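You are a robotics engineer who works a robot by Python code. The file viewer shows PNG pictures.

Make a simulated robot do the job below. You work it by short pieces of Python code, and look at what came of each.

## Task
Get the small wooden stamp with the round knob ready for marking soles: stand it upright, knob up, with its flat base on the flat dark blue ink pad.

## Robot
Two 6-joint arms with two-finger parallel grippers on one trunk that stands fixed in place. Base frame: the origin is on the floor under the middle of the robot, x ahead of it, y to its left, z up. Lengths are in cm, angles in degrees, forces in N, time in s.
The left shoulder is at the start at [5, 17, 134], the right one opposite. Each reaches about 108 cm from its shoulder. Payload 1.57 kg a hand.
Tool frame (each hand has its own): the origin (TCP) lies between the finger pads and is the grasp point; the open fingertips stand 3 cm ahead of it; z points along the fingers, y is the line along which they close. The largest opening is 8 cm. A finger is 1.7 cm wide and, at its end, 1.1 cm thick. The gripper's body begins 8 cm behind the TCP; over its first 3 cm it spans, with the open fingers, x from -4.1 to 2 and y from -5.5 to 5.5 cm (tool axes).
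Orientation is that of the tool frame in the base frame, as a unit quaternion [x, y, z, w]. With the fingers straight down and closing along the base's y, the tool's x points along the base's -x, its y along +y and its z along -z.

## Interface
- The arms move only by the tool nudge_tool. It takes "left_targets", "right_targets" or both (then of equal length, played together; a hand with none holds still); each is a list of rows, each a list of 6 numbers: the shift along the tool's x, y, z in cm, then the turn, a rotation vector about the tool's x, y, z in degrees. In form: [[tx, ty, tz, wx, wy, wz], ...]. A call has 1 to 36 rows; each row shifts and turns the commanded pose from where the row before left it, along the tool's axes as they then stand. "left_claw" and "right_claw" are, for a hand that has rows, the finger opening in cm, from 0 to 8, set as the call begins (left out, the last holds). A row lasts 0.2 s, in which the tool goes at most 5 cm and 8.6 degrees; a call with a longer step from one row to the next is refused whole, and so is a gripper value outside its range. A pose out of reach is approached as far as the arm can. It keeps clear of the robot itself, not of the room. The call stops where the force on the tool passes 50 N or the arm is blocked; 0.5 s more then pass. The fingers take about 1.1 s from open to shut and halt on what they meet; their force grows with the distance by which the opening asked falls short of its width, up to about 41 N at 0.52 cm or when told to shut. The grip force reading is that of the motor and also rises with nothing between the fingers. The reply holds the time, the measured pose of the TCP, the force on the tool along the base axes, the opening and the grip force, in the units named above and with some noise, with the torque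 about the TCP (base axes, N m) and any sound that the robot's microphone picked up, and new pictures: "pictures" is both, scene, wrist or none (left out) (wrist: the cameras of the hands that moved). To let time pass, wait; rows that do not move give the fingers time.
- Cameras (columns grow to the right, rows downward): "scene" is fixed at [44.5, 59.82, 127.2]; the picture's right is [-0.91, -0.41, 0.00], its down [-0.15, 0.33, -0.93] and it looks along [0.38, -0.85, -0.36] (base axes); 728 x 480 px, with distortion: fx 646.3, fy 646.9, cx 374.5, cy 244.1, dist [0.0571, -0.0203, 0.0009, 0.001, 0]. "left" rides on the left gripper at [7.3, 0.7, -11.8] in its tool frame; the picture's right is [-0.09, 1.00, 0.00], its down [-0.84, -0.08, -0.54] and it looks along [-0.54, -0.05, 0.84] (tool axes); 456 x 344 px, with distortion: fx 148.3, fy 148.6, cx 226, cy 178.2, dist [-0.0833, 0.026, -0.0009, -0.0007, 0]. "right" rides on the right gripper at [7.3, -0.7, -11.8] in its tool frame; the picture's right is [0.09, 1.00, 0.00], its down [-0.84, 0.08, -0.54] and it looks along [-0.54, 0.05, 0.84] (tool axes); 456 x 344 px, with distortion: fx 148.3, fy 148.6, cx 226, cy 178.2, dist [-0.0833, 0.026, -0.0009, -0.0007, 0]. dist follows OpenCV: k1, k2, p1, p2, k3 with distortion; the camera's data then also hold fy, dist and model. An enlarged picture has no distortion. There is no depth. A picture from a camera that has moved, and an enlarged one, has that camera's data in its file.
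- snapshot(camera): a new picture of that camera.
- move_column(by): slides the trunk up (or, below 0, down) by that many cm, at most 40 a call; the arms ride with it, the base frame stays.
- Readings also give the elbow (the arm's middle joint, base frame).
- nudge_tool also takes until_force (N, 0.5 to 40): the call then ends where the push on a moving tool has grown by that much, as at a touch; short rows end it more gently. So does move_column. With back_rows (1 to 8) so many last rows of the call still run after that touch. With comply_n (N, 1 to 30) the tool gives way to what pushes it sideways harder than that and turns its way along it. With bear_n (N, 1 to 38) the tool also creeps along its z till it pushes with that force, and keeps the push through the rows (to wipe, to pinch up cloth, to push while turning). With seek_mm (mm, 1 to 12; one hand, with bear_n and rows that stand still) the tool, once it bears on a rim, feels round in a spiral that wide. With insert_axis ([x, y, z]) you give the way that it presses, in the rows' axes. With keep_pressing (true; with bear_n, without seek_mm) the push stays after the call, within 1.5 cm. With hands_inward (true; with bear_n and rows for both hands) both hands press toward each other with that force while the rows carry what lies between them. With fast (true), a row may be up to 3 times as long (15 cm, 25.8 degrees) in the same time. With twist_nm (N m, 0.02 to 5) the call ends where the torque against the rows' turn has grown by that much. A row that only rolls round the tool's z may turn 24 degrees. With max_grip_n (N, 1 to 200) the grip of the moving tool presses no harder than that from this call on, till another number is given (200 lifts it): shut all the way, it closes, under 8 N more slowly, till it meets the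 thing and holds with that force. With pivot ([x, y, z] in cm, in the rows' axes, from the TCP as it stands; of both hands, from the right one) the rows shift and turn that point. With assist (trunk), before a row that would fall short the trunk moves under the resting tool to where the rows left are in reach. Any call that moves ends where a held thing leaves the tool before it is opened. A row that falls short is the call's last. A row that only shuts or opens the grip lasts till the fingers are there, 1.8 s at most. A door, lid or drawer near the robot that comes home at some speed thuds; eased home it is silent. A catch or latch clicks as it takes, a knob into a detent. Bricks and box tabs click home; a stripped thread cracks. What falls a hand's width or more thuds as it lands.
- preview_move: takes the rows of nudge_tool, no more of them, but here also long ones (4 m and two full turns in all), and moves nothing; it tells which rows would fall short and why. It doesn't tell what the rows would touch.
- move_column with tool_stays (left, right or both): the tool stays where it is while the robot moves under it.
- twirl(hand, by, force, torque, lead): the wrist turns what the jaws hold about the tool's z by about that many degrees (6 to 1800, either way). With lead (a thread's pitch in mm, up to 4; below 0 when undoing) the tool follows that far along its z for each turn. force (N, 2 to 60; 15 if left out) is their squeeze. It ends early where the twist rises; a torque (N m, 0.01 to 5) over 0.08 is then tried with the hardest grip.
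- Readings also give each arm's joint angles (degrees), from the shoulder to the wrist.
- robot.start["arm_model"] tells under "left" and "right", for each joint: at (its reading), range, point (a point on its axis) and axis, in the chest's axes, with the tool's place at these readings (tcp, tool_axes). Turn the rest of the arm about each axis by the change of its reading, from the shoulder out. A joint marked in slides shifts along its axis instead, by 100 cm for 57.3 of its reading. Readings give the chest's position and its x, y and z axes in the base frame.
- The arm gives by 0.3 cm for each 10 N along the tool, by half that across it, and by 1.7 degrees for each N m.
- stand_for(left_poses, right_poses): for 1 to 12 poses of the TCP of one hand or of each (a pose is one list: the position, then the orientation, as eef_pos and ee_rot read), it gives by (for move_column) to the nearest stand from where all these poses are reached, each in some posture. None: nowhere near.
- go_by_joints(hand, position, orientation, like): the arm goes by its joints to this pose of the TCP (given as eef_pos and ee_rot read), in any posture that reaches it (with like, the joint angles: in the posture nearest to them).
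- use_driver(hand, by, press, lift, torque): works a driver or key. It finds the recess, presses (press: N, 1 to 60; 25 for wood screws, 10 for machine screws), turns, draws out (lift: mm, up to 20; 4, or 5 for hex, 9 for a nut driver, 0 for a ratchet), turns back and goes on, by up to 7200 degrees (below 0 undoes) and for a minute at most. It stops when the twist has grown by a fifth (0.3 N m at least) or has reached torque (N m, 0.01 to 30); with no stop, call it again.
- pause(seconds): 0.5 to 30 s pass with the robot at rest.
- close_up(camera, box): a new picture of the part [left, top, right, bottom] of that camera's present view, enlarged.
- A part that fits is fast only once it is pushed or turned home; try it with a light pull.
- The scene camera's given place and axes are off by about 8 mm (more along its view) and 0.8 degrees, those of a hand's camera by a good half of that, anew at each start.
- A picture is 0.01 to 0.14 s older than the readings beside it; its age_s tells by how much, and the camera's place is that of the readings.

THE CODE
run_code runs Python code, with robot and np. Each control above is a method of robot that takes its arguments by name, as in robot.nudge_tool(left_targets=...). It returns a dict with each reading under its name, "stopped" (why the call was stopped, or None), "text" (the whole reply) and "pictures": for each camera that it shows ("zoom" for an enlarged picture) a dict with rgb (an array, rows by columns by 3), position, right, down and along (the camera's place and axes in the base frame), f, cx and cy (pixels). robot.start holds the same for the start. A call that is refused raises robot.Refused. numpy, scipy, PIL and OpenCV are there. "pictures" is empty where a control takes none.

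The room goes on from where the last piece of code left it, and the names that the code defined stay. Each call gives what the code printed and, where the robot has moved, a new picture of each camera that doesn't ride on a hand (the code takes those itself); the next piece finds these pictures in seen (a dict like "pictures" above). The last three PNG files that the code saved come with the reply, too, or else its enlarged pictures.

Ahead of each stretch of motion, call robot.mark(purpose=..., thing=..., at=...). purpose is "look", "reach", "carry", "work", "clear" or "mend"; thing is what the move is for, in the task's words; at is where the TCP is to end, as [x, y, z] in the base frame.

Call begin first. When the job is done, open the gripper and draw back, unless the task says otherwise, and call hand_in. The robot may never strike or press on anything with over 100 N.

Request:
begin()

```text
The code runs in /workdir/runs/start0.
t: 0.0
left_eef_pos: [79.39, 16.97, 111.88]
left_ee_rot: [0.0, 1.0, 0.001, 0.0]
left_wrist_force: [0.0, -0.3, 0.1]
left_ft_torque: [-0.03, 0.04, -0.01]
left_opening: 8.0
left_grasp_force: 0.0
left_joint angles: [0.0, 0.0, 9.1, 10.6, 0.0, -90.0, 0.0]
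left_elbow: [69.13, 16.68, 133.88]
right_eef_pos: [52.95, -36.16, 111.88]
right_ee_rot: [0.0, 1.0, 0.0, 0.0]
right_wrist_force: [-0.4, 0.8, 0.6]
right_ft_torque: [0.01, 0.0, 0.02]
right_opening: 7.98
right_grasp_force: 0.0
right_joint angles: [21.8, 0.0, 3.3, 3.3, 0.0, -89.9, -21.8]
right_elbow: [43.55, -32.39, 134.04]
trunk travel left (down, up): [-84.5, 12.5]
chest position: [0.06, -0.01, 133.89]
chest axes: [[1.0, 0.0, -0.0006], [0.0, 1.0, 0.0003], [0.0006, -0.0003, 1.0]]
at 0 s; pictures: scene
```

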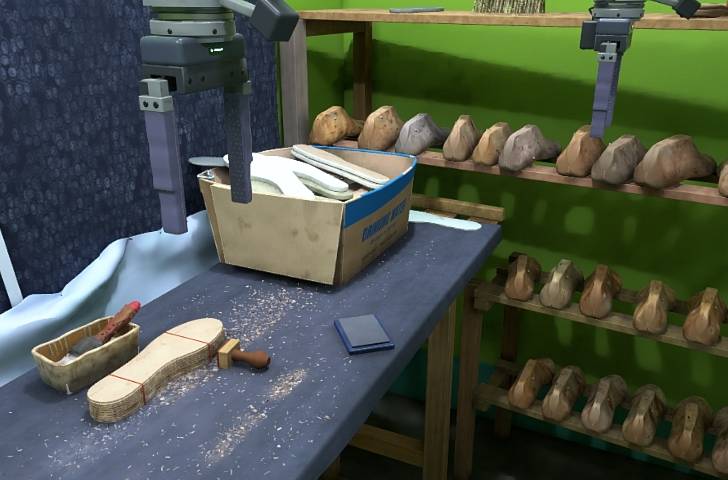

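```python
from PIL import Image
import cv2
print(robot.start.keys())
print(robot.start['arm_model'])
def save(p,name,s=1):
    im=Image.fromarray(np.asarray(p['rgb']).astype(np.uint8))
    if s!=1: im=im.resize((int(im.width*s),int(im.height*s)),Image.LANCZOS)
    im.save(name)
L0=robot.snapshot(camera='left')['pictures']['left']
R0=robot.snapshot(camera='right')['pictures']['right']
S0=robot.start['pictures']['scene']
Z0=robot.close_up(camera='scene',box=[190,290,410,410])['pictures']['zoom']
for p in (L0,R0,S0,Z0): print({k:v for k,v in p.items() if k!='rgb'})
save(L0,'L0.png',2);save(R0,'R0.png',2);save(Z0,'Z0.png')
```

```text
dict_keys(['stopped', 'text', 't', 'left_eef_pos', 'left_ee_rot', 'left_wrist_force', 'left_ft_torque', 'left_opening', 'left_grasp_force', 'left_joint angles', 'left_elbow', 'right_eef_pos', 'right_ee_rot', 'right_wrist_force', 'right_ft_torque', 'right_opening', 'right_grasp_force', 'right_joint angles', 'right_elbow', 'trunk travel left (down, up)', 'chest position', 'chest axes', 'pictures', 'arm_model'])
{'left': {'at': [0.0, 0.0, 9.06, 10.57, 0.0, -90.01, 0.0], 'range': [[-107.0, 107.0], [0.0, 0.0], [0.0, 14.0], [0.0, 14.0], [-164.0, 164.0], [-115.0, 115.0], [-172.0, 172.0]], 'point': [[4.93, 17.03, -10.93], [4.92, 17.03, 0.07], [48.74, 17.03, 0.09], [69.18, 17.03, 0.1], [69.18, 17.03, 0.1], [79.18, 17.03, 0.11], [79.18, 17.03, -6.39]], 'axis': [[-0.0006, 0.0003, 1.0], [0.0, 0.0, 0.0], [1.0, 0.0, 0.0006], [1.0, 0.0, 0.0006], [-1.0, 0.0, -0.0006], [0.0, -1.0, 0.0002], [-0.0005, 0.0002, 1.0]], 'slides': [False, False, True, True, False, False, False], 'tcp': [79.19, 17.03, -21.89], 'tool_axes': [[-1.0, 0.0, -0.0005], [0.0, 1.0, -0.0002], [0.0005, -0.0002, -1.0]]}, 'right': {'at': [21.79, 0.0, 3.3, 3.3, -0.02, -89.94, -21.78], 'range': [[-107.0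, 107.0], [0.0, 0.0], [0.0, 14.0], [0.0, 14.0], [-164.0, 164.0], [-115.0, 115.0], [-172.0, 172.0]], 'point': [[4.93, -16.97, -10.92], [4.92, -16.97, 0.08], [36.27, -29.5, 0.1], [43.48, -32.38, 0.1], [43.48, -32.38, 0.1], [52.77, -36.09, 0.11], [52.78, -36.1, -6.39]], 'axis': [[0.0006, -0.0003, -1.0], [0.0, 0.0, 0.0], [0.9286, -0.3712, 0.0006], [0.9286, -0.3712, 0.0006], [0.9286, -0.3712, 0.0006], [-0.3712, -0.9286, 0.0003], [0.0014, -0.0009, -1.0]], 'slides': [False, False, True, True, False, False, False], 'tcp': [52.8, -36.11, -21.89], 'tool_axes': [[-1.0, 0.0002, -0.0014], [0.0002, 1.0, -0.0009], [0.0014, -0.0009, -1.0]]}}
{'position': array([ 71.96,  17.7 , 123.69]), 'right': array([ 9.220e-02,  9.957e-01, -4.000e-04]), 'down': array([ 0.8371, -0.0773,  0.5417]), 'along': array([ 0.5393, -0.0503, -0.8406]), 'f': 148.3, 'cx': 226.0, 'cy': 178.2, 'fy': 148.6, 'dist': array([-0.0833,  0.026 , -0.0009, -0.0007,  0.    ]), 'model': 'radial', 'age_s': 0.03}
{'position': array([ 45.58, -36.91, 123.64]), 'right': array([-0.093 ,  0.9957,  0.    ]), 'down': array([0.8375, 0.0782, 0.5409]), 'along': array([ 0.5385,  0.0503, -0.8411]), 'f': 148.3, 'cx': 226.0, 'cy': 178.2, 'fy': 148.6, 'dist': array([-0.0833,  0.026 , -0.0009, -0.0007,  0.    ]), 'model': 'radial', 'age_s': 0.048}
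{'position': array([ 44.5 ,  59.82, 127.2 ]), 'right': array([-0.9108, -0.4129,  0.    ]), 'down': array([-0.1506,  0.3322, -0.9311]), 'along': array([ 0.3844, -0.848 , -0.3648]), 'f': 646.3, 'cx': 374.5, 'cy': 244.1, 'fy': 646.9, 'dist': array([ 0.0571, -0.0203,  0.0009,  0.001 ,  0.    ]), 'model': 'radial', 'age_s': 0.072}
{'position': array([ 44.5 ,  59.82, 127.2 ]), 'right': array([-0.9108, -0.4129,  0.    ]), 'down': array([-0.1506,  0.3322, -0.9311]), 'along': array([ 0.3844, -0.848 , -0.3648]), 'f': 2146.5, 'cx': 610.1, 'cy': -110.3, 'age_s': 0.072}
at 0 s; pictures: L0.png, R0.png, Z0.png
```

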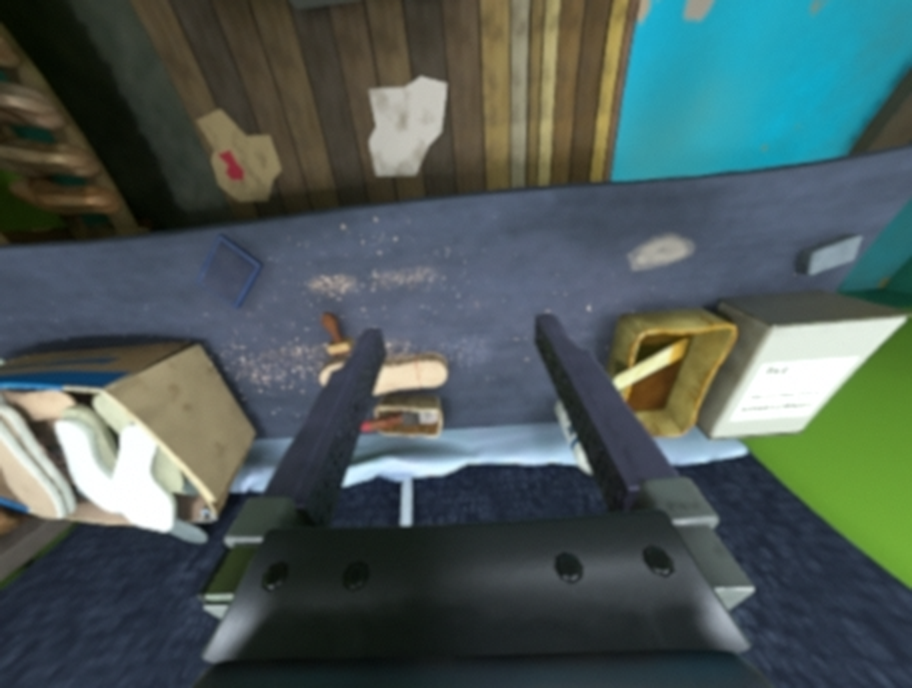

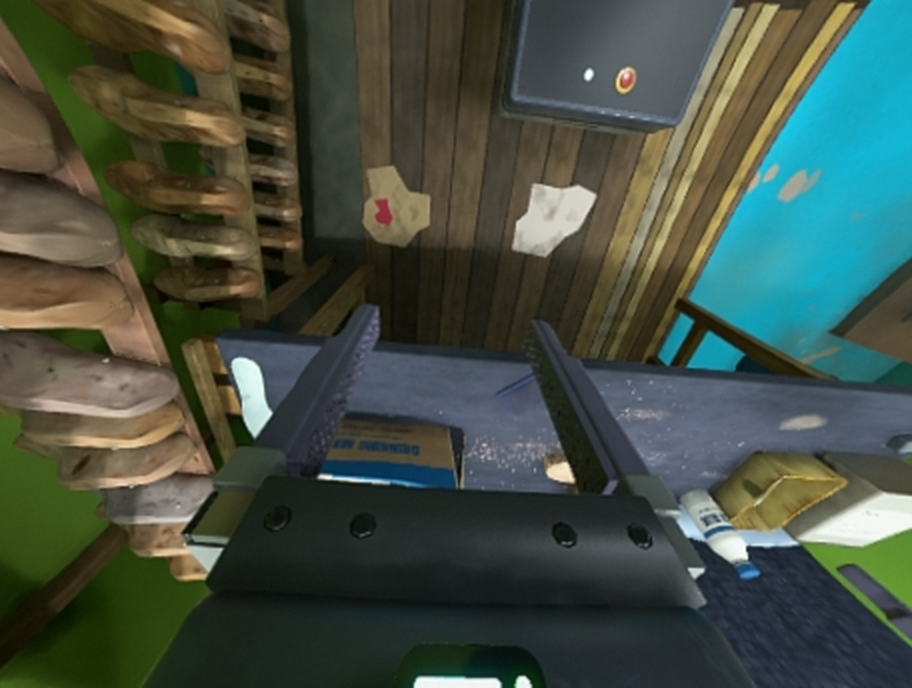

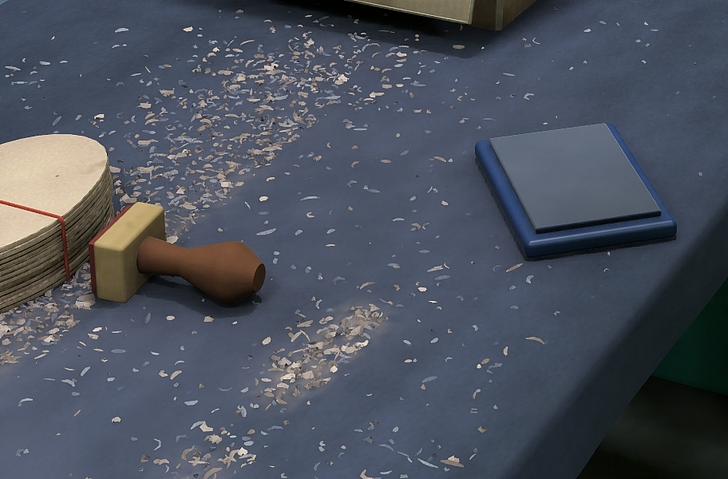

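```python
Z1=robot.close_up(camera='scene',box=[195,320,295,386])['pictures']['zoom']
Z2=robot.close_up(camera='left',box=[90,105,200,190])['pictures']['zoom']
Z3=robot.close_up(camera='scene',box=[315,300,415,366])['pictures']['zoom']
for p in (Z1,Z2,Z3): print(p['rgb'].shape,{k:v for k,v in p.items() if k!='rgb'})
save(Z1,'Z1.png');save(Z2,'Z2.png');save(Z3,'Z3.png')
```

```text
(479, 728, 3) {'position': array([ 44.5 ,  59.82, 127.2 ]), 'right': array([-0.9108, -0.4129,  0.    ]), 'down': array([-0.1506,  0.3322, -0.9311]), 'along': array([ 0.3844, -0.848 , -0.3648]), 'f': 4703.7, 'cx': 1302.8, 'cy': -549.1, 'age_s': 0.072}
(347, 456, 3) {'position': array([ 71.96,  17.7 , 123.69]), 'right': array([ 9.220e-02,  9.957e-01, -4.000e-04]), 'down': array([ 0.8371, -0.0773,  0.5417]), 'along': array([ 0.5393, -0.0503, -0.8406]), 'f': 570.1, 'cx': 555.9, 'cy': 298.3, 'age_s': 0.03}
(479, 728, 3) {'position': array([ 44.5 ,  59.82, 127.2 ]), 'right': array([-0.9108, -0.4129,  0.    ]), 'down': array([-0.1506,  0.3322, -0.9311]), 'along': array([ 0.3844, -0.848 , -0.3648]), 'f': 4709.5, 'cx': 433.1, 'cy': -406.6, 'age_s': 0.072}
at 0 s; pictures: Z1.png, Z2.png, Z3.png
```

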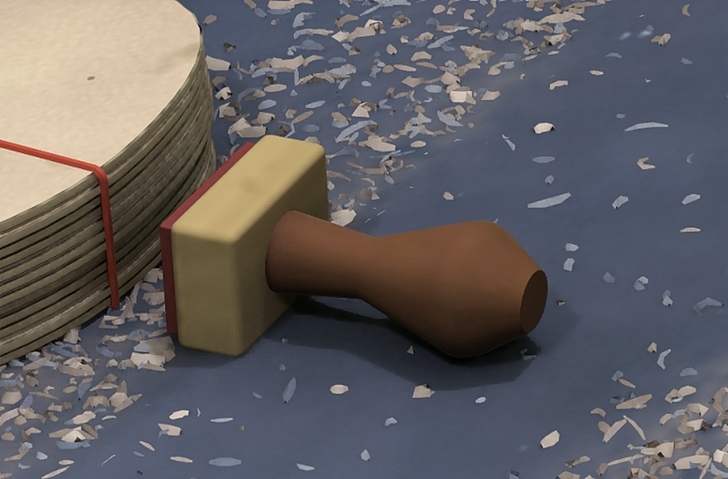

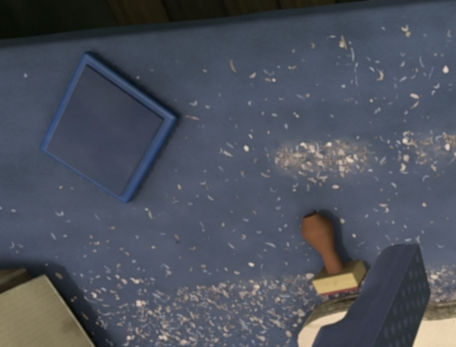

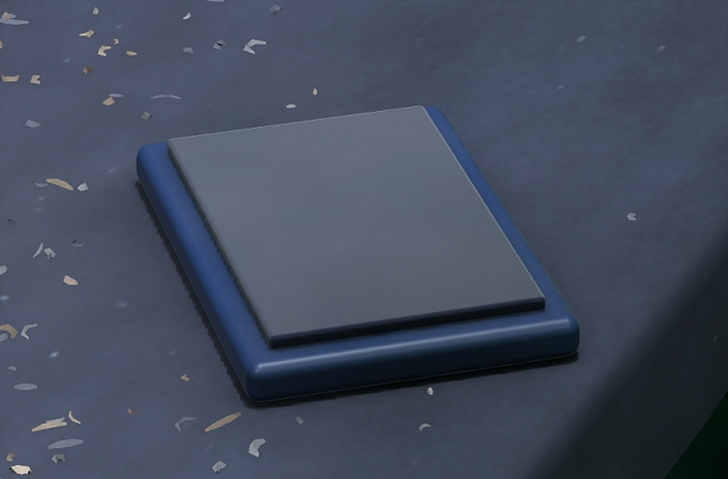

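```python
def ray(p,u,v):
    if 'dist' in p:
        K=np.array([[p['f'],0,p['cx']],[0,p.get('fy',p['f']),p['cy']],[0,0,1]])
        x,y=cv2.undistortPoints(np.array([[[u,v]]],float),K,np.array(p['dist']))[0,0]
    else:
        x=(u-p['cx'])/p['f'];y=(v-p['cy'])/p['f']
    d=x*np.array(p['right'])+y*np.array(p['down'])+np.array(p['along'])
    return np.array(p['position'],float),d/np.linalg.norm(d)
def tri(*rs):
    A=np.zeros((3,3));b=np.zeros(3)
    for o,d in rs:
        M=np.eye(3)-np.outer(d,d);A+=M;b+=M@o
    X=np.linalg.solve(A,b)
    return X,[round(float(np.linalg.norm(np.cross(X-o,d))),2) for o,d in rs]
def onz(p,u,v,z):
    o,d=ray(p,u,v);return o+d*(z-o[2])/d[2]
def proj(p,X):
    X=np.atleast_2d(X)-p['position']
    c=np.c_[X@p['right'],X@p['down'],X@p['along']]
    K=np.array([[p['f'],0,p['cx']],[0,p.get('fy',p['f']),p['cy']],[0,0,1]])
    return cv2.projectPoints(c,np.zeros(3),np.zeros(3),K,np.array(p.get('dist',np.zeros(5)),float))[0][:,0]
np.set_printoptions(precision=2,suppress=True)
Z4=robot.close_up(camera='left',box=[145,148,195,186])['pictures']['zoom']
Z5=robot.close_up(camera='left',box=[88,113,144,157])['pictures']['zoom']
save(Z4,'Z4.png',2);save(Z5,'Z5.png',2)
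for n,a,b in [('knobtop',(534,301),(310,214)),('padA',(271,337),(122,197)),('padB',(544,296),(164,119)),('padC',(423,106),(87,65)),('padD',(168,140),(47,147))]:
    print(n,tri(ray(Z1 if n=='knobtop' else Z3,*a),ray(Z2,*b)))
Z6=robot.close_up(camera='right',box=[235,170,335,250])['pictures']['zoom'];save(Z6,'Z6.png',2)
```

```text
knobtop (array([90.04, -4.92, 79.28]), [0.05, 0.05])
padA (array([ 90.45, -30.11,  67.92]), [0.76, 0.76])
padB (array([ 78.92, -14.88,  79.5 ]), [2.75, 2.75])
padC (array([ 76.47, -11.17,  86.66]), [0.41, 0.41])
padD (array([ 83.44, -18.43,  82.18]), [2.66, 2.66])
at 0 s; pictures: Z4.png, Z5.png, Z6.png
```

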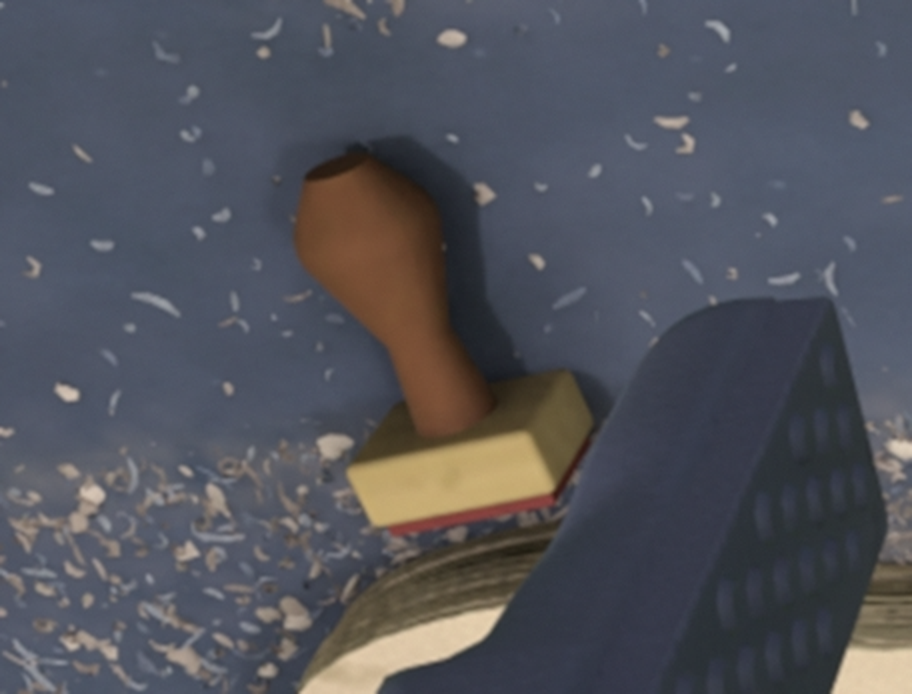

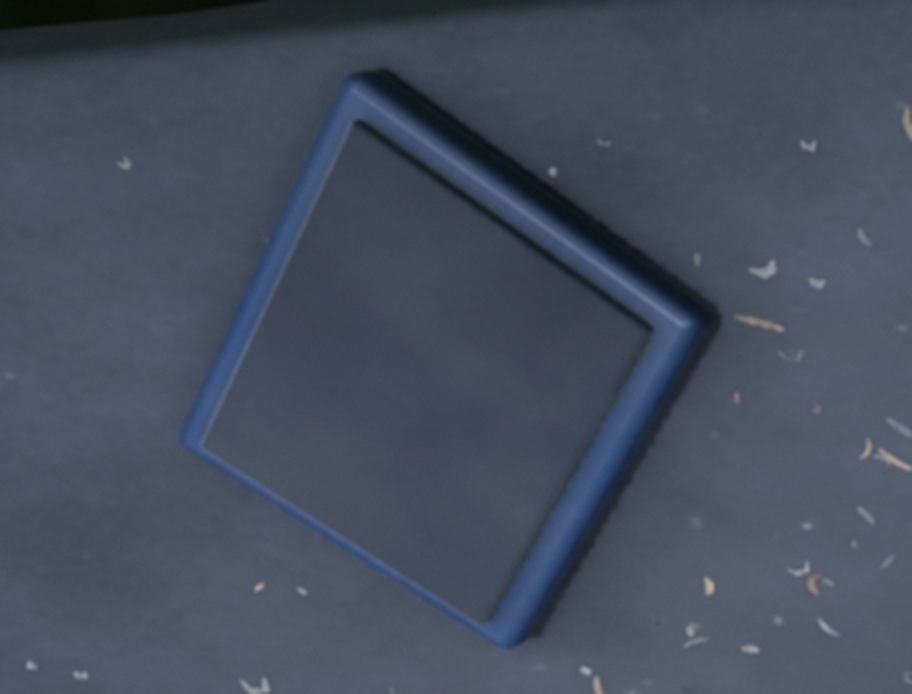

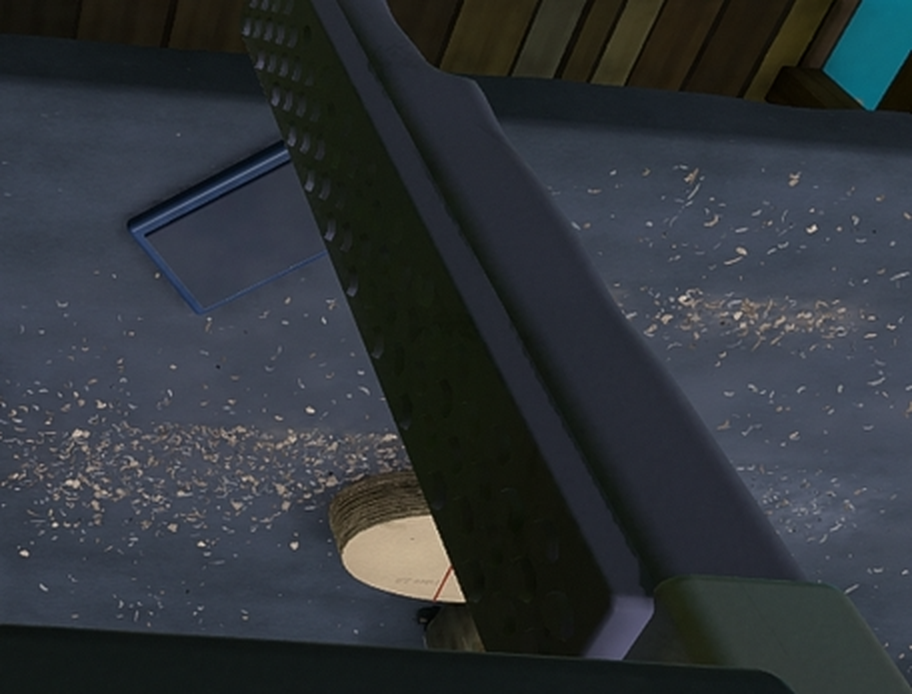

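```python
def h(a): return ((a[0]-0.5)/2,(a[1]-0.5)/2)
P={}
for n,a,b in [('A',(271,337),(650,331)),('B',(544,296),(357,125)),('C',(423,106),(203,443)),('D',(168,140),(485,622))]:
    P[n]=tri(ray(Z3,*a),ray(Z5,*h(b)));print('pad',n,P[n])
print('C3',tri(ray(Z3,423,106),ray(Z5,*h((203,443))),ray(Z6,*h((145,236)))))
print('D3',tri(ray(Z3,168,140),ray(Z5,*h((485,622))),ray(Z6,*h((203,310)))))
for n,a,b in [('chip1',(223,422),(759,323)),('chip2',(257,447),(765,270)),('chip3',(430,391),(552,172)),('chip4',(631,216),(124,163)),('chip5',(291,106),(302,591))]:
    print(n,tri(ray(Z3,*a),ray(Z5,*h(b))))
for n,a,b in [('knobtop',(534,301),(336,166)),('blk top +y handle side',(236,238),(527,432)),('blk top -y handle side',(323,146),(349,467)),('blk top +y rubber',(174,232),(556,493)),('blk top -y rubber',(264,136),(375,528)),('blk bot +y handle',(240,355),(570,371)),('chip',(543,128),(66,392)),('chip',(340,389),(484,194)),('chip',(342,217),(335,445)),('chip',(550,438),(452,38))]:
    print(n,tri(ray(Z1,*a),ray(Z4,*h(b))))
```

```text
pad A (array([ 81.41, -13.76,  79.  ]), [0.01, 0.01])
pad B (array([ 77.09, -17.62,  78.96]), [0.04, 0.04])
pad C (array([ 82.85, -24.35,  78.85]), [0.04, 0.04])
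pad D (array([ 87.2 , -20.42,  78.93]), [0.02, 0.02])
C3 (array([ 82.67, -23.94,  79.13]), [0.07, 0.15, 0.11])
D3 (array([ 87.08, -20.18,  79.12]), [0.04, 0.08, 0.04])
chip1 (array([ 81.72, -12.23,  77.82]), [0.02, 0.02])
chip2 (array([ 80.67, -11.61,  77.86]), [0.01, 0.01])
chip3 (array([ 78.45, -15.07,  77.8 ]), [0.06, 0.06])
chip4 (array([ 77.53, -23.63,  77.71]), [0.11, 0.11])
chip5 (array([ 86.59, -25.29,  77.58]), [0.02, 0.02])
knobtop (array([90.1 , -4.98, 79.23]), [0.07, 0.07])
blk top +y handle side (array([95.05, -2.36, 80.85]), [0.16, 0.16])
blk top -y handle side (array([95.57, -5.98, 80.81]), [0.11, 0.11])
blk top +y rubber (array([96.49, -2.28, 80.68]), [0.2, 0.2])
blk top -y rubber (array([97.02, -5.99, 80.69]), [0.13, 0.13])
blk bot +y handle (array([95.16, -2.3 , 78.27]), [0.15, 0.15])
chip (array([ 95.  , -12.72,  77.85]), [0.07, 0.07])
chip (array([91.98, -2.47, 78.25]), [0.67, 0.67])
chip (array([96.52, -7.59, 78.11]), [0.12, 0.12])
chip (array([88.26, -2.58, 78.09]), [0.07, 0.07])
at 0 s; pictures: none, as the robot has not moved
```

```python
from scipy.spatial.transform import Rotation as Rot, Slerp
def Rz(a): return Rot.from_euler('z',a,degrees=True)
def Ry(a): return Rot.from_euler('y',a,degrees=True)
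Rdown=Rot.from_quat([0,1,0,0])
a=40; phi0=7.7
Rg=Rz(phi0)*Ry(-a)*Rdown
print(Rg.as_matrix())
ax=np.array([np.cos(np.radians(phi0)),np.sin(np.radians(phi0)),0])
base=np.array([97.05,-4.1,78.0])
tip=base-1.25*ax+[0,0,1.15]
pg=tip-3*Rg.apply([0,0,1])
pre=pg-8*Rg.apply([0,0,1])
phi=-120
Rp=Rz(phi-180)*Ry(90-a)*Rdown
print(Rp.as_matrix())
pp=np.array([82.1,-19.05,79+1.25])-3*Rp.apply([0,0,1])
print(pg,pre,pp)
def rows_from(poses):
    rows=[]
    for (p0,r0),(p1,r1) in zip(poses[:-1],poses[1:]):
        rows.append([float(x) for x in np.r_[r0.inv().apply(p1-p0),(r0.inv()*r1).as_rotvec(degrees=True)]])
    return rows
p0=np.array(robot.start['left_eef_pos']);r0=Rot.from_quat(robot.start['left_ee_rot'])
print(robot.preview_move(left_targets=rows_from([(p0,r0),(pre,Rg),(pg,Rg),(pg+[0,0,8],Rg),(pp+[0,0,6],Rp),(pp,Rp)]))['text'])
print(robot.preview_move(left_targets=[[0,0,2,0,0,0]]*10)['text'])
for ps in ([(pre,Rg)],[(pg,Rg)],[(pp,Rp)],[(pre,Rg),(pg,Rg),(pp,Rp)]):
    print(robot.stand_for(left_poses=[[float(x) for x in np.r_[p,r.as_quat()]] for p,r in ps])['text'])
for n,uv in [('box front bottom',(338,287)),('box left bottom',(222,263)),('box right bottom',(408,233)),('edge',(500,228)),('edge',(300,470)),('soles',(210,362)),('soles',(100,422)),('tub',(137,357)),('tub',(68,394))]:
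    print(n,onz(S0,*uv,78))
for uv in [(115,308),(160,268),(60,335),(215,175)]: print(onz(Z1,*uv,78))
```

```text
[[-0.76 -0.13  0.64]
 [-0.1   0.99  0.09]
 [-0.64  0.   -0.77]]
[[-0.32 -0.87 -0.38]
 [-0.56  0.5  -0.66]
 [ 0.77  0.   -0.64]]
[93.9  -4.53 81.45] [88.8  -5.21 87.58] [ 83.25 -17.06  82.18]
left hand would fall short: row 1, 2, 3, 4, 5 (row 1: the arm can't take that pose from this posture; short by 34.1 cm and 41.0 degrees; no clear posture reaches the last pose from here; with assist the robot looks for a place from which the rows are in reach)
left hand would fall short: row 1, 2, 3, 4, 5, 6, 7, 8, 9, 10 (row 1: the arm can't take that pose from this posture; short by 2.0 cm and 0.0 degrees; the last pose is in reach with the trunk moved by -20.0 cm; with assist the robot looks for a place from which the rows are in reach)
by: None
by: None
by: None
by: None
box front bottom [ 93.62 -32.77  78.  ]
box left bottom [119.13 -33.23  78.  ]
box right bottom [ 92.43 -63.61  78.  ]
edge [ 74.99 -75.    78.  ]
edge [75.75 10.74 78.  ]
soles [98.71 -3.18 78.  ]
soles [102.33  13.24  78.  ]
tub [109.1   -0.06  78.  ]
tub [110.65  10.51  78.  ]
[98.53 -3.07 78.  ]
[98.65 -4.65 78.  ]
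[98.89 -1.84 78.  ]
[99.87 -8.09 78.  ]
at 0 s; pictures: scene
```

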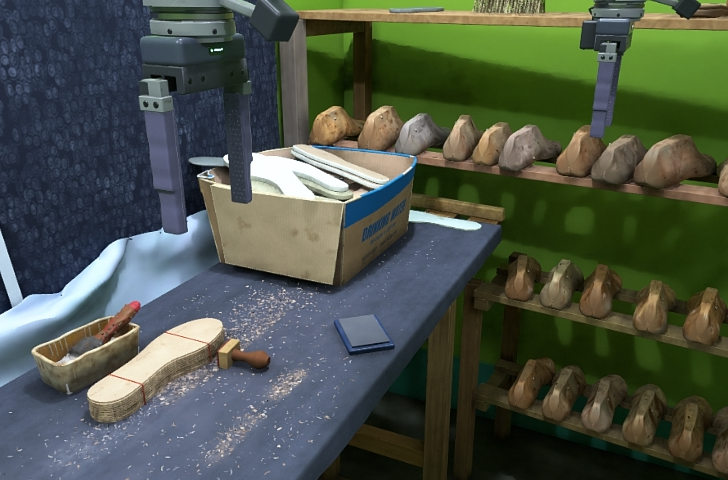

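```python
LW=22.0
def wrist(p,r): return p-LW*r.apply([0,0,1])
def level_path(p0,r0,xy1,r1,n):
    w0=wrist(p0,r0); w1=wrist(np.r_[xy1[:2],0],r1); w1[2]=w0[2]
    sl=Slerp([0,1],Rot.concatenate([r0,r1])); out=[]
    for i in range(n+1):
        t=i/n; s=t*t*(3-2*t); r=sl(s); out.append((w0+(w1-w0)*s+LW*r.apply([0,0,1]),r))
    return out
path1=level_path(p0,r0,pg,Rg,10)
rows1=rows_from(path1)
print(np.array(rows1), path1[-1][0])
phi=-113
Rp=Rz(phi-180)*Ry(90-a)*Rdown
pp=np.array([82.1,-19.05,79+1.25])-3*Rp.apply([0,0,1])
path2=level_path(*path1[-1],pp,Rp,20)
rows2=rows_from(path2)
print(np.array([p+3*r.apply([0,0,1]) for p,r in path2]))
print(np.linalg.norm(np.array(rows2)[:,3:],axis=1).max())
print(robot.preview_move(left_targets=rows1+rows2)['text'])
```

```text
[[-0.44 -0.63 -0.01 -0.07 -1.12 -0.21]
 [-1.2  -1.69 -0.04 -0.2  -3.03 -0.56]
 [-1.74 -2.49 -0.08 -0.29 -4.47 -0.83]
 [-2.06 -3.02 -0.13 -0.35 -5.43 -1.01]
 [-2.19 -3.29 -0.18 -0.38 -5.91 -1.1 ]
 [-2.13 -3.28 -0.21 -0.38 -5.91 -1.1 ]
 [-1.91 -3.02 -0.22 -0.35 -5.43 -1.01]
 [-1.54 -2.48 -0.2  -0.29 -4.47 -0.83]
 [-1.03 -1.68 -0.14 -0.2  -3.03 -0.56]
 [-0.37 -0.62 -0.05 -0.07 -1.12 -0.21]] [ 93.9   -4.53 117.03]
[[ 95.81  -4.27 114.73]
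 [ 95.69  -4.28 114.56]
 [ 95.33  -4.32 114.11]
 [ 94.75  -4.41 113.42]
 [ 93.94  -4.61 112.59]
 [ 92.94  -4.96 111.71]
 [ 91.75  -5.48 110.87]
 [ 90.43  -6.21 110.16]
 [ 89.04  -7.14 109.67]
 [ 87.63  -8.26 109.46]
 [ 86.28  -9.53 109.57]
 [ 85.06 -10.91 109.99]
 [ 84.02 -12.32 110.71]
 [ 83.2  -13.72 111.67]
 [ 82.61 -15.02 112.8 ]
 [ 82.24 -16.19 114.  ]
 [ 82.06 -17.19 115.17]
 [ 82.01 -17.99 116.22]
 [ 82.03 -18.57 117.06]
 [ 82.08 -18.93 117.61]
 [ 82.1  -19.05 117.81]]
7.786392946108123
every row is in reach
at 0 s; pictures: scene
```

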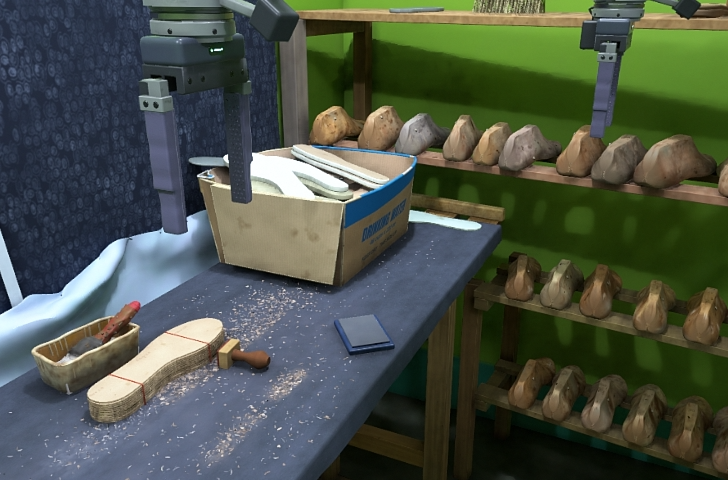

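```python
ZF0=robot.close_up(camera='scene',box=[110,130,290,250])['pictures']['zoom']
ZL0=[robot.close_up(camera='left',box=b)['pictures']['zoom'] for b in ([110,130,186,187],[110,160,186,217],[150,110,226,167],[160,145,290,243])]
robot.mark(purpose='reach',thing='small wooden stamp',at=[float(x) for x in pg])
r1=robot.nudge_tool(left_targets=rows1,left_claw=7.5)
print(r1['text'])
r2=robot.move_column(by=-29.5)
print(r2['text'])
L1=robot.snapshot(camera='left')['pictures']['left'];save(L1,'L1.png',2)
```

```text
t: 2.7
left_eef_pos: [93.75, -4.7, 117.06]
left_ee_rot: [-0.063, 0.938, 0.022, 0.34]
left_wrist_force: [0.3, 0.3, 0.2]
left_ft_torque: [-0.01, 0.02, 0.0]
left_opening: 7.51
left_grasp_force: 0.0
left_joint angles: [-17.4, 0.0, 10.3, 11.7, -19.4, -54.4, 31.4]
left_elbow: [70.09, -3.42, 134.05]
right_eef_pos: [52.82, -36.18, 111.91]
right_ee_rot: [0.0, 1.0, 0.0, 0.0]
right_wrist_force: [-0.9, 0.3, -0.6]
right_ft_torque: [-0.01, 0.02, -0.01]
right_opening: 7.98
right_grasp_force: 0.0
right_joint angles: [21.8, 0.0, 3.3, 3.3, 0.0, -90.0, -21.8]
right_elbow: [43.55, -32.39, 134.04]
left joints allow a turn about the tool's z of: [200.0, -140.0]
trunk travel left (down, up): [-84.5, 12.5]
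chest position: [0.06, -0.06, 133.89]
chest axes: [[1.0, -0.0001, -0.0006], [0.0001, 1.0, 0.0006], [0.0006, -0.0006, 1.0]]
t: 6.4
left_eef_pos: [93.68, -4.6, 87.58]
left_ee_rot: [-0.063, 0.938, 0.022, 0.34]
left_wrist_force: [0.2, 0.3, 0.1]
left_ft_torque: [0.0, -0.01, 0.0]
left_opening: 7.51
left_grasp_force: 0.1
left_joint angles: [-17.3, 0.0, 10.3, 11.7, -19.4, -54.4, 31.3]
left_elbow: [70.15, -3.46, 104.51]
right_eef_pos: [52.97, -36.15, 82.4]
right_ee_rot: [0.0, 1.0, 0.0, 0.0]
right_wrist_force: [-0.3, -0.6, 0.3]
right_ft_torque: [0.04, 0.0, -0.02]
right_opening: 7.98
right_grasp_force: 0.1
right_joint angles: [21.8, 0.0, 3.3, 3.3, 0.0, -90.0, -21.8]
right_elbow: [43.31, -32.69, 104.52]
trunk travel left (down, up): [-55.0, 42.0]
chest position: [0.11, -0.04, 104.42]
chest axes: [[1.0, 0.0, -0.0006], [0.0, 1.0, 0.0006], [0.0006, -0.0006, 1.0]]
at 7 s; pictures: scene, L1.png
```

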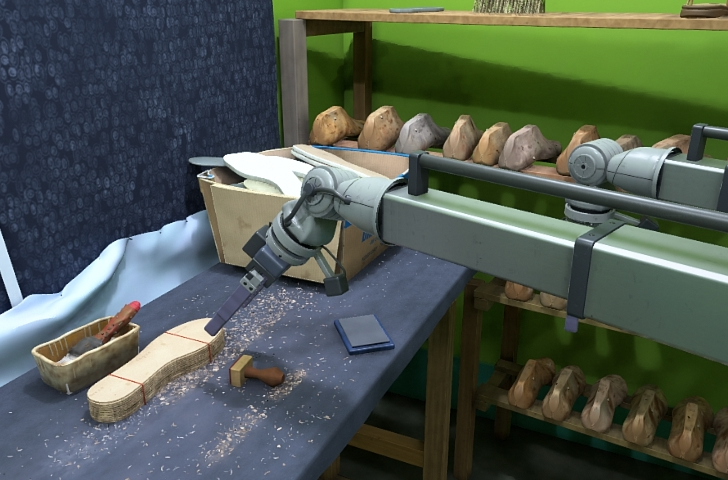

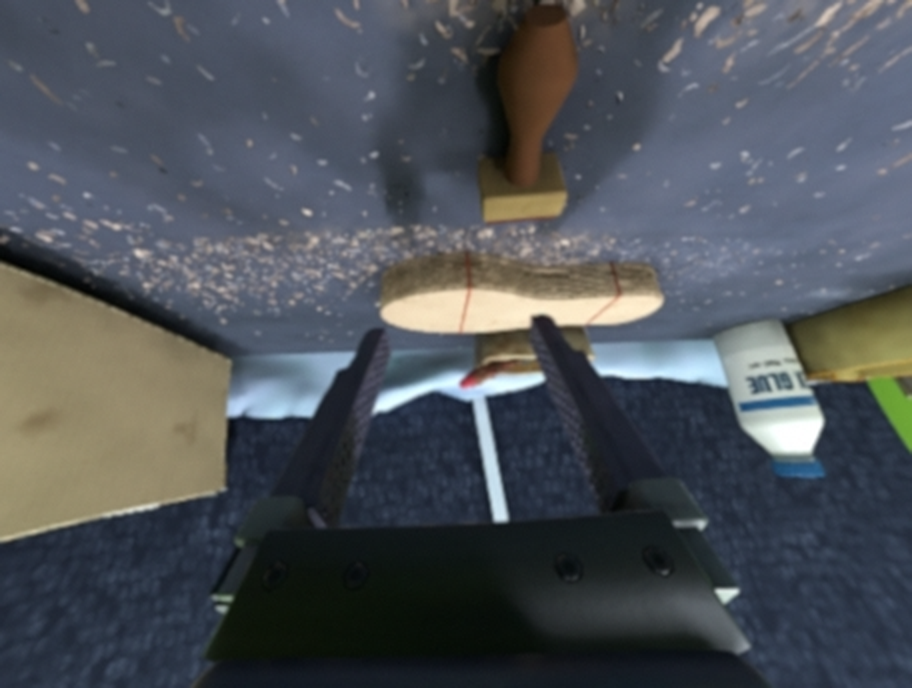

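```python
Y1=robot.close_up(camera='scene',box=[208,338,308,404])['pictures']['zoom']
Y2=robot.close_up(camera='left',box=[190,0,342,120])['pictures']['zoom']
Y3=robot.close_up(camera='scene',box=[180,230,400,400])['pictures']['zoom']
save(Y1,'Y1.png');save(Y2,'Y2.png',2);save(Y3,'Y3.png')
for p in (Y1,Y2,Y3): print(p['rgb'].shape,{k:v for k,v in p.items() if k!='rgb'})
S1=robot.snapshot(camera='scene')['pictures']['scene']
d=np.abs(S1['rgb'].astype(float)-seen['scene']['rgb'].astype(float))
print(d[345:395,220:295].mean(),d[400:450,220:295].mean())
```

```text
(479, 728, 3) {'position': array([ 44.5 ,  59.82, 127.2 ]), 'right': array([-0.91, -0.41,  0.  ]), 'down': array([-0.15,  0.33, -0.93]), 'along': array([ 0.38, -0.85, -0.36]), 'f': 4715.3, 'cx': 1210.5, 'cy': -681.3, 'age_s': 0.052}
(347, 456, 3) {'position': array([80.54, -5.57, 91.98]), 'right': array([-0.06,  1.  ,  0.06]), 'down': array([ 0.3 , -0.03,  0.95]), 'along': array([ 0.95,  0.08, -0.3 ]), 'f': 393.0, 'cx': 113.9, 'cy': 503.1, 'age_s': 0.044}
(479, 728, 3) {'position': array([ 44.5 ,  59.82, 127.2 ]), 'right': array([-0.91, -0.41,  0.  ]), 'down': array([-0.15,  0.33, -0.93]), 'along': array([ 0.38, -0.85, -0.36]), 'f': 1829.3, 'cx': 601.9, 'cy': 39.8, 'age_s': 0.052}
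0.7921777777777778 0.7968888888888889
at 7 s; pictures: Y1.png, Y2.png, Y3.png
```

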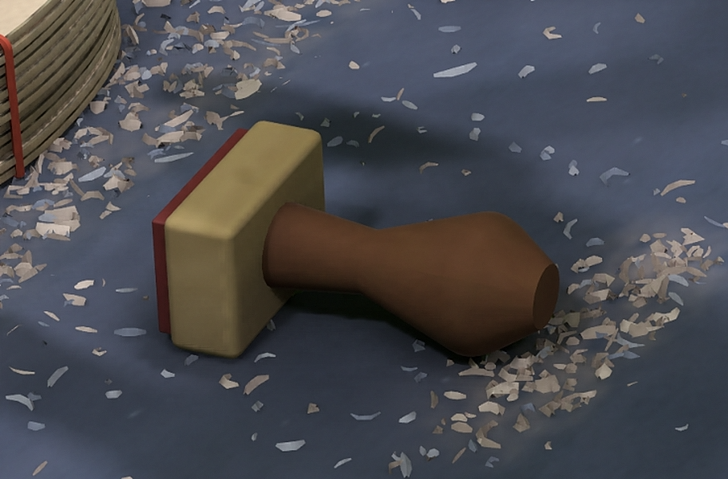

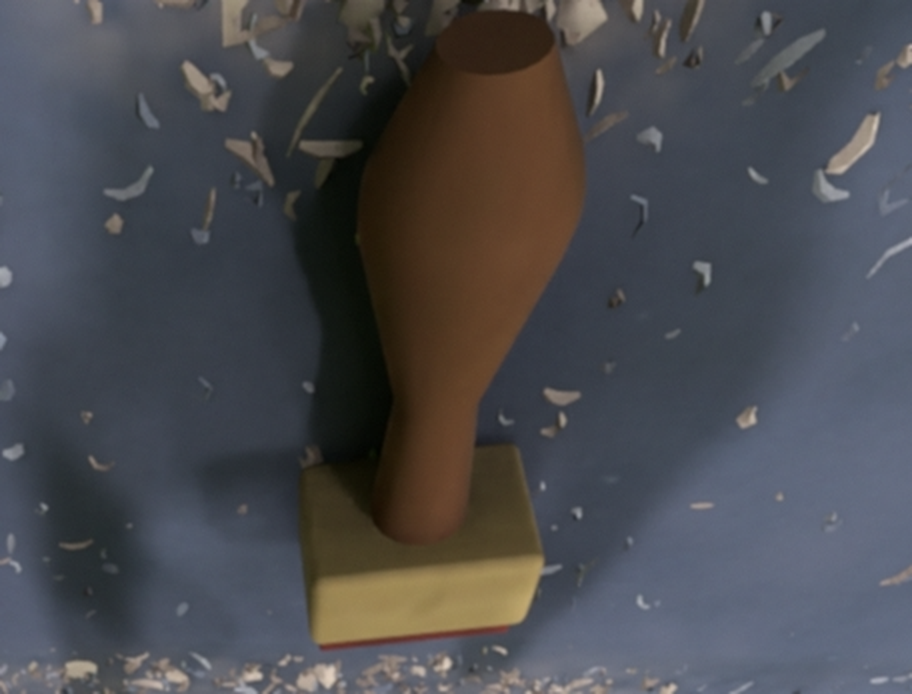

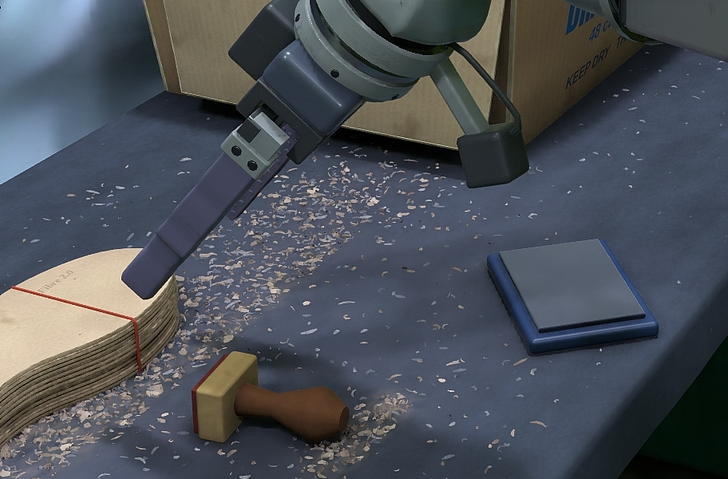

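```python
obsY=[('knobtop',(546,297),(496,42)),('top +y handle',(233,238),(541,556)),('top -y handle',(321,133),(311,577)),('top +y rubber',(166,224),(521,624)),('top -y rubber',(255,122),(314,643)),('bot +y handle',(238,358),(517,446)),
('chipa',(455,70),(129,186)),('chipb',(290,445),(853,143)),('chipc',(366,417),(562,397)),]
for n,a_,b in obsY:
    print(n,tri(ray(Y1,*a_),ray(Y2,*h(b))))
# top-down rectified views for comparing
def ortho(p,z,x0=84,x1=100,y0=-12,y1=6,s=45):
    xs=np.arange(x0,x1,1/s);ys=np.arange(y0,y1,1/s)
    X,Y=np.meshgrid(xs,ys,indexing='ij')
    uv=proj(p,np.c_[X.ravel(),Y.ravel(),np.full(X.size,z)]).reshape(*X.shape,2).astype(np.float32)
    return cv2.remap(np.asarray(p['rgb']),uv[...,0],uv[...,1],cv2.INTER_CUBIC)
Y4=robot.close_up(camera='scene',box=[190,320,330,412])['pictures']['zoom']
Y5=robot.close_up(camera='left',box=[140,0,350,158])['pictures']['zoom']
Image.fromarray(np.hstack([ortho(Y4,78),ortho(Y5,78)])).save('O.png')
F1=robot.close_up(camera='left',box=[165,125,295,223])['pictures']['zoom']
F2=robot.close_up(camera='scene',box=[185,275,285,341])['pictures']['zoom']
pc=np.array(r2['left_eef_pos']);rc=Rot.from_quat(r2['left_ee_rot'])
def draw(p,pts,name,s=1,lines=[]):
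    im=cv2.resize(np.ascontiguousarray(p['rgb']),None,fx=s,fy=s,interpolation=cv2.INTER_CUBIC)
    uv=(proj(p,pts)+0.5)*s-0.5
    for u,v in uv: cv2.circle(im,(int(round(u)),int(round(v))),3,(255,0,0),-1)
    for i,j in lines: cv2.line(im,tuple(int(round(x)) for x in uv[i]),tuple(int(round(x)) for x in uv[j]),(0,255,0),1)
    Image.fromarray(im).save(name); return uv
ft=np.array([[x,sg*(3.755+t),3] for sg in(1,-1) for x in (0.85,-0.85) for t in (0,1.1)])
print(draw(F1,pc+rc.apply(ft),'F1.png',2));print(draw(F2,pc+rc.apply(ft),'F2.png'))
```

```text
knobtop (array([85.41, -1.62, 79.62]), [0.12, 0.12])
top +y handle (array([90.43,  0.93, 81.1 ]), [0.03, 0.03])
top -y handle (array([91.1 , -2.85, 80.97]), [0.03, 0.03])
top +y rubber (array([91.74,  1.14, 81.21]), [0.07, 0.07])
top -y rubber (array([92.42, -2.58, 81.07]), [0.03, 0.03])
bot +y handle (array([90.49,  0.98, 78.56]), [0.0, 0.0])
chipa (array([87.77, -5.16, 81.09]), [1.75, 1.75])
chipb (array([86.79,  3.73, 79.12]), [0.62, 0.62])
chipc (array([88.54,  1.02, 78.57]), [0.91, 0.91])
[[655.41 192.81]
 [726.93 186.8 ]
 [652.21 289.47]
 [719.77 284.1 ]
 [180.08 232.78]
 [112.29 238.48]
 [202.49 325.18]
 [138.26 330.28]]
[[255.24 427.81]
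 [224.85 456.63]
 [186.28 365.31]
 [155.07 393.42]
 [445.57 247.37]
 [471.17 223.1 ]
 [381.69 189.29]
 [407.96 165.62]]
at 7 s; pictures: O.png, F1.png, F2.png
```

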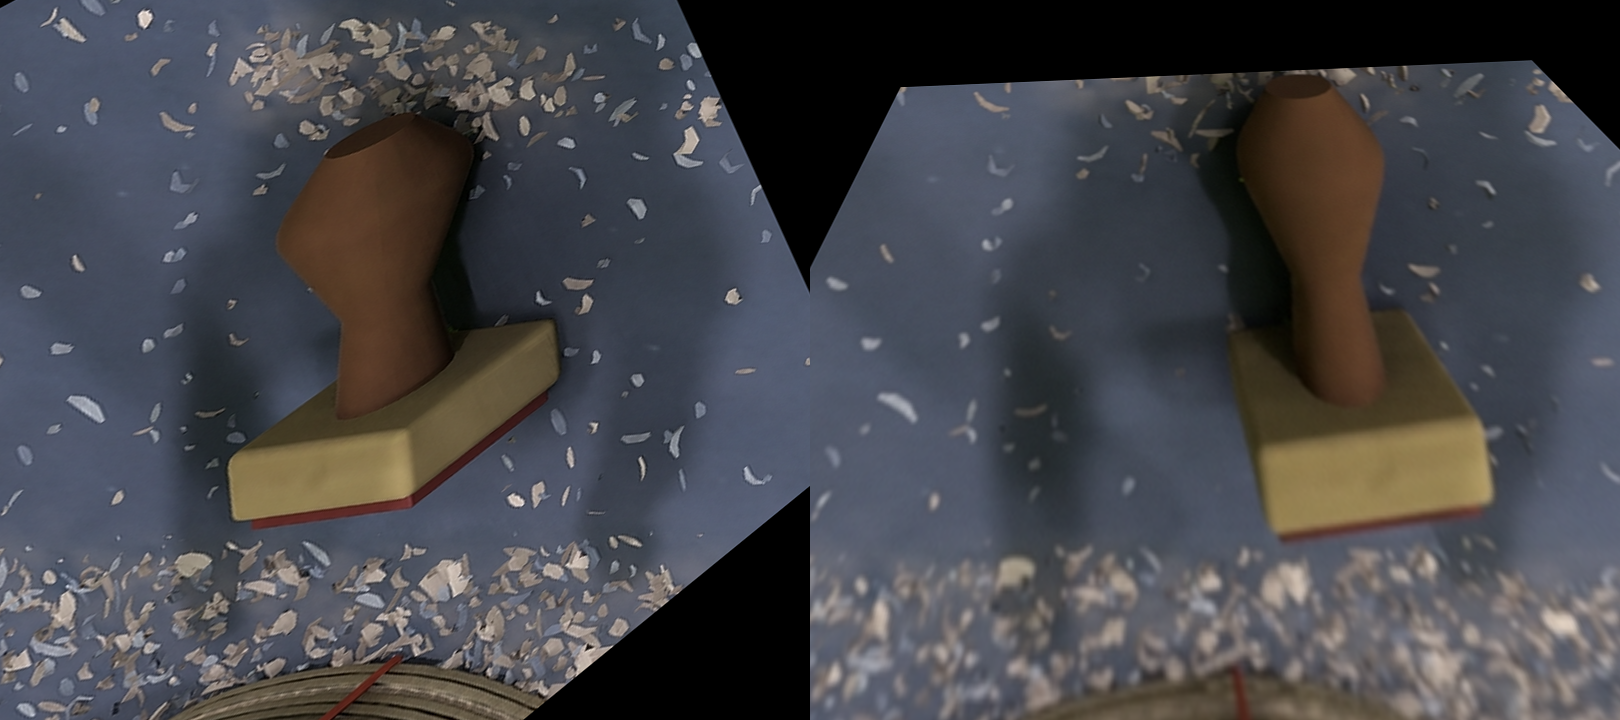

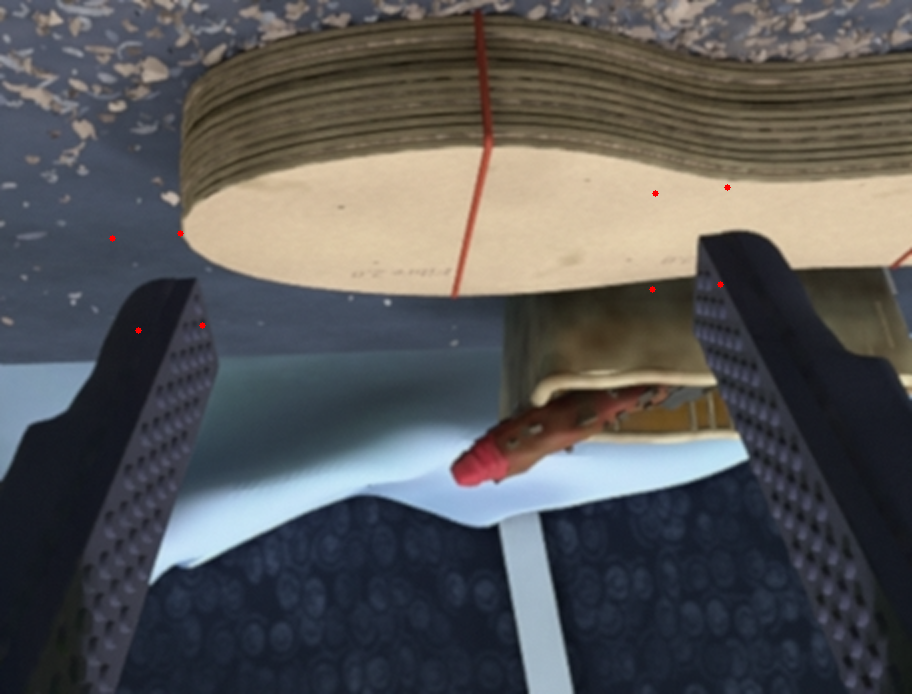

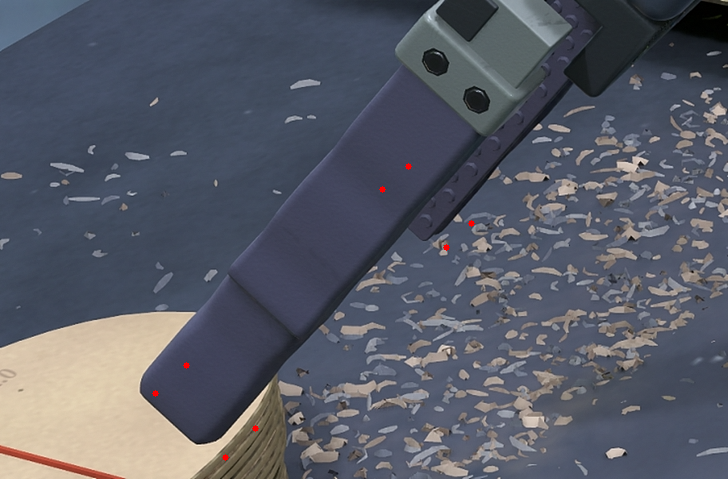

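```python
from scipy.optimize import least_squares
def orthom(p,z,box,s):
    x0,x1,y0,y1=box
    xs=np.arange(x0,x1,1/s);ys=np.arange(y0,y1,1/s)
    X,Y=np.meshgrid(xs,ys,indexing='ij')
    uv=proj(p,np.c_[X.ravel(),Y.ravel(),np.full(X.size,z)]).reshape(*X.shape,2).astype(np.float32)
    g=cv2.cvtColor(np.ascontiguousarray(p['rgb']),cv2.COLOR_RGB2GRAY).astype(np.float32)
    im=cv2.remap(g,uv[...,0],uv[...,1],cv2.INTER_CUBIC)
    m=(uv[...,0]>2)&(uv[...,1]>2)&(uv[...,0]<g.shape[1]-3)&(uv[...,1]<g.shape[0]-3)
    im=cv2.GaussianBlur(im,(0,0),1.5)
    return im-cv2.GaussianBlur(im,(0,0),10),m
def match(pa,pb,box,z=78,s=30,w=22,sr=35,th=0.8):
    A,ma=orthom(pa,z,box,s);B,mb=orthom(pb,z,box,s);out=[]
    mk=cv2.erode((ma&mb).astype(np.uint8),np.ones((2*w+25,2*w+25),np.uint8))
    fs=cv2.goodFeaturesToTrack(A,80,0.03,30,mask=mk)
    if fs is None: return out
    for u,v in fs[:,0].astype(int):
        if min(u,v)<w+sr or v+w+sr>=A.shape[0] or u+w+sr>=A.shape[1]: continue
        r=cv2.matchTemplate(B[v-w-sr:v+w+sr+1,u-w-sr:u+w+sr+1],A[v-w:v+w+1,u-w:u+w+1],cv2.TM_CCOEFF_NORMED)
        _,mx,_,(du,dv)=cv2.minMaxLoc(r)
        if mx>th:
            Xa=np.array([box[0]+v/s,box[2]+u/s,z]);Xb=Xa+[(dv-sr)/s,(du-sr)/s,0]
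            out.append((proj(pa,Xa)[0],proj(pb,Xb)[0]))
    return out
box=(72,102,-32,10)
pairs=[]
for pa,pb in [(Y4,Y5),(Z0,Z4),(Z0,Z5),(Z0,ZL0[0]),(Z0,ZL0[2]),(Z0,ZL0[1])]:
    m=match(pa,pb,box);print(len(m));pairs+= [(pa,a_,pb,b) for a_,b in m]
def corr(p,c):
    M=np.c_[p['right'],p['down'],p['along']]
    q=dict(p);q['position']=p['position']+M@c[:3];M2=M@Rot.from_rotvec(c[3:6],degrees=True).as_matrix()
    q['right'],q['down'],q['along']=M2.T;return q
fobs=[(F1,1,h((699,236)),[0.85,3.755,3]),(F1,1,h((694,327)),[-0.85,3.755,3]),(F1,1,h((196,278)),[0.85,-3.755,3]),(F1,1,h((219,369)),[-0.85,-3.755,3]),
      (F2,0,(423,241),[0.85,-3.755,3]),(F2,0,(202,449),[0.85,4.855,3]),(F2,0,(134,387),[-0.85,4.855,3])]
def res(x,full=False):
    cs,cl,zt=x[:6],x[6:12],x[12];r=[]
    for pa,a_,pb,b in pairs:
        r+=list((onz(corr(pa,cs),*a_,zt)-onz(corr(pb,cl),*b,zt))[:2]/0.12)
    for p,k,uv,t in fobs:
        t=np.array(t,float);t[1]+=np.sign(t[1])*x[13];t[2]+=x[14]
        o,d=ray(corr(p,cl if k else cs),*uv);r+=list(np.cross(pc+rc.apply(t)-o,d)/0.06)
    r+=list(cs/[.6,.6,1,.6,.6,.6])+list(cl/[.35,.35,.5,.35,.35,.35])+[x[13]/0.1,x[14]/0.2]
    return np.array(r)
sol=least_squares(res,np.r_[np.zeros(12),78,0,0],loss='soft_l1')
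print(sol.x,np.sqrt(np.diag(np.linalg.inv(sol.jac.T@sol.jac))));rr=res(sol.x);print(np.median(np.abs(rr[:2*len(pairs)]))*.12,rr[2*len(pairs):])
cs,cl,zt=sol.x[:6],sol.x[6:12],sol.x[12]
T={}
for n,a_,b in obsY[:6]:
    T[n]=tri(ray(corr(Y1,cs),*a_),ray(corr(Y2,cl),*h(b)));print(n,T[n])
for n,a_,b in [('A',(271,337),(650,331)),('B',(544,296),(357,125)),('C',(423,106),(203,443)),('D',(168,140),(485,622))]:
    P[n]=tri(ray(corr(Z3,cs),*a_),ray(corr(Z5,cl),*h(b)));print('pad',n,P[n])
```

```text
38
31
18
60
67
52
[ 0.03 -0.21 -0.13 -0.02  0.3  -0.32 -0.38 -0.58  0.36  0.02 -0.25  0.16
 78.25  0.04 -0.29] [0.21 0.21 0.22 0.08 0.17 0.13 0.04 0.15 0.15 0.21 0.08 0.2  0.15 0.03
 0.19]
0.013642183366606275 [ 0.33 -0.53  0.26 -0.23  1.2   0.59 -0.16 -0.39 -0.22 -0.03  0.2  -0.18
  0.33 -0.22  0.75 -0.46 -0.29 -0.13 -0.17  0.21 -0.51  0.06 -0.35 -0.13
 -0.04  0.5  -0.54 -1.09 -1.65  0.73  0.05 -0.72  0.45  0.42 -1.47]
knobtop (array([85.25, -2.19, 79.5 ]), [0.02, 0.02])
top +y handle (array([90.23,  0.29, 80.87]), [0.04, 0.04])
top -y handle (array([90.76, -3.36, 80.85]), [0.03, 0.03])
top +y rubber (array([91.53,  0.51, 80.96]), [0.05, 0.05])
top -y rubber (array([92.08, -3.1 , 80.92]), [0.0, 0.0])
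bot +y handle (array([90.29,  0.36, 78.36]), [0.05, 0.05])
pad A (array([ 80.69, -13.6 ,  79.4 ]), [0.03, 0.03])
pad B (array([ 76.4 , -17.39,  79.39]), [0.05, 0.05])
pad C (array([ 82.01, -23.89,  79.39]), [0.02, 0.02])
pad D (array([ 86.31, -20.05,  79.44]), [0.03, 0.03])
at 7 s; pictures: none, as the robot has not moved
```

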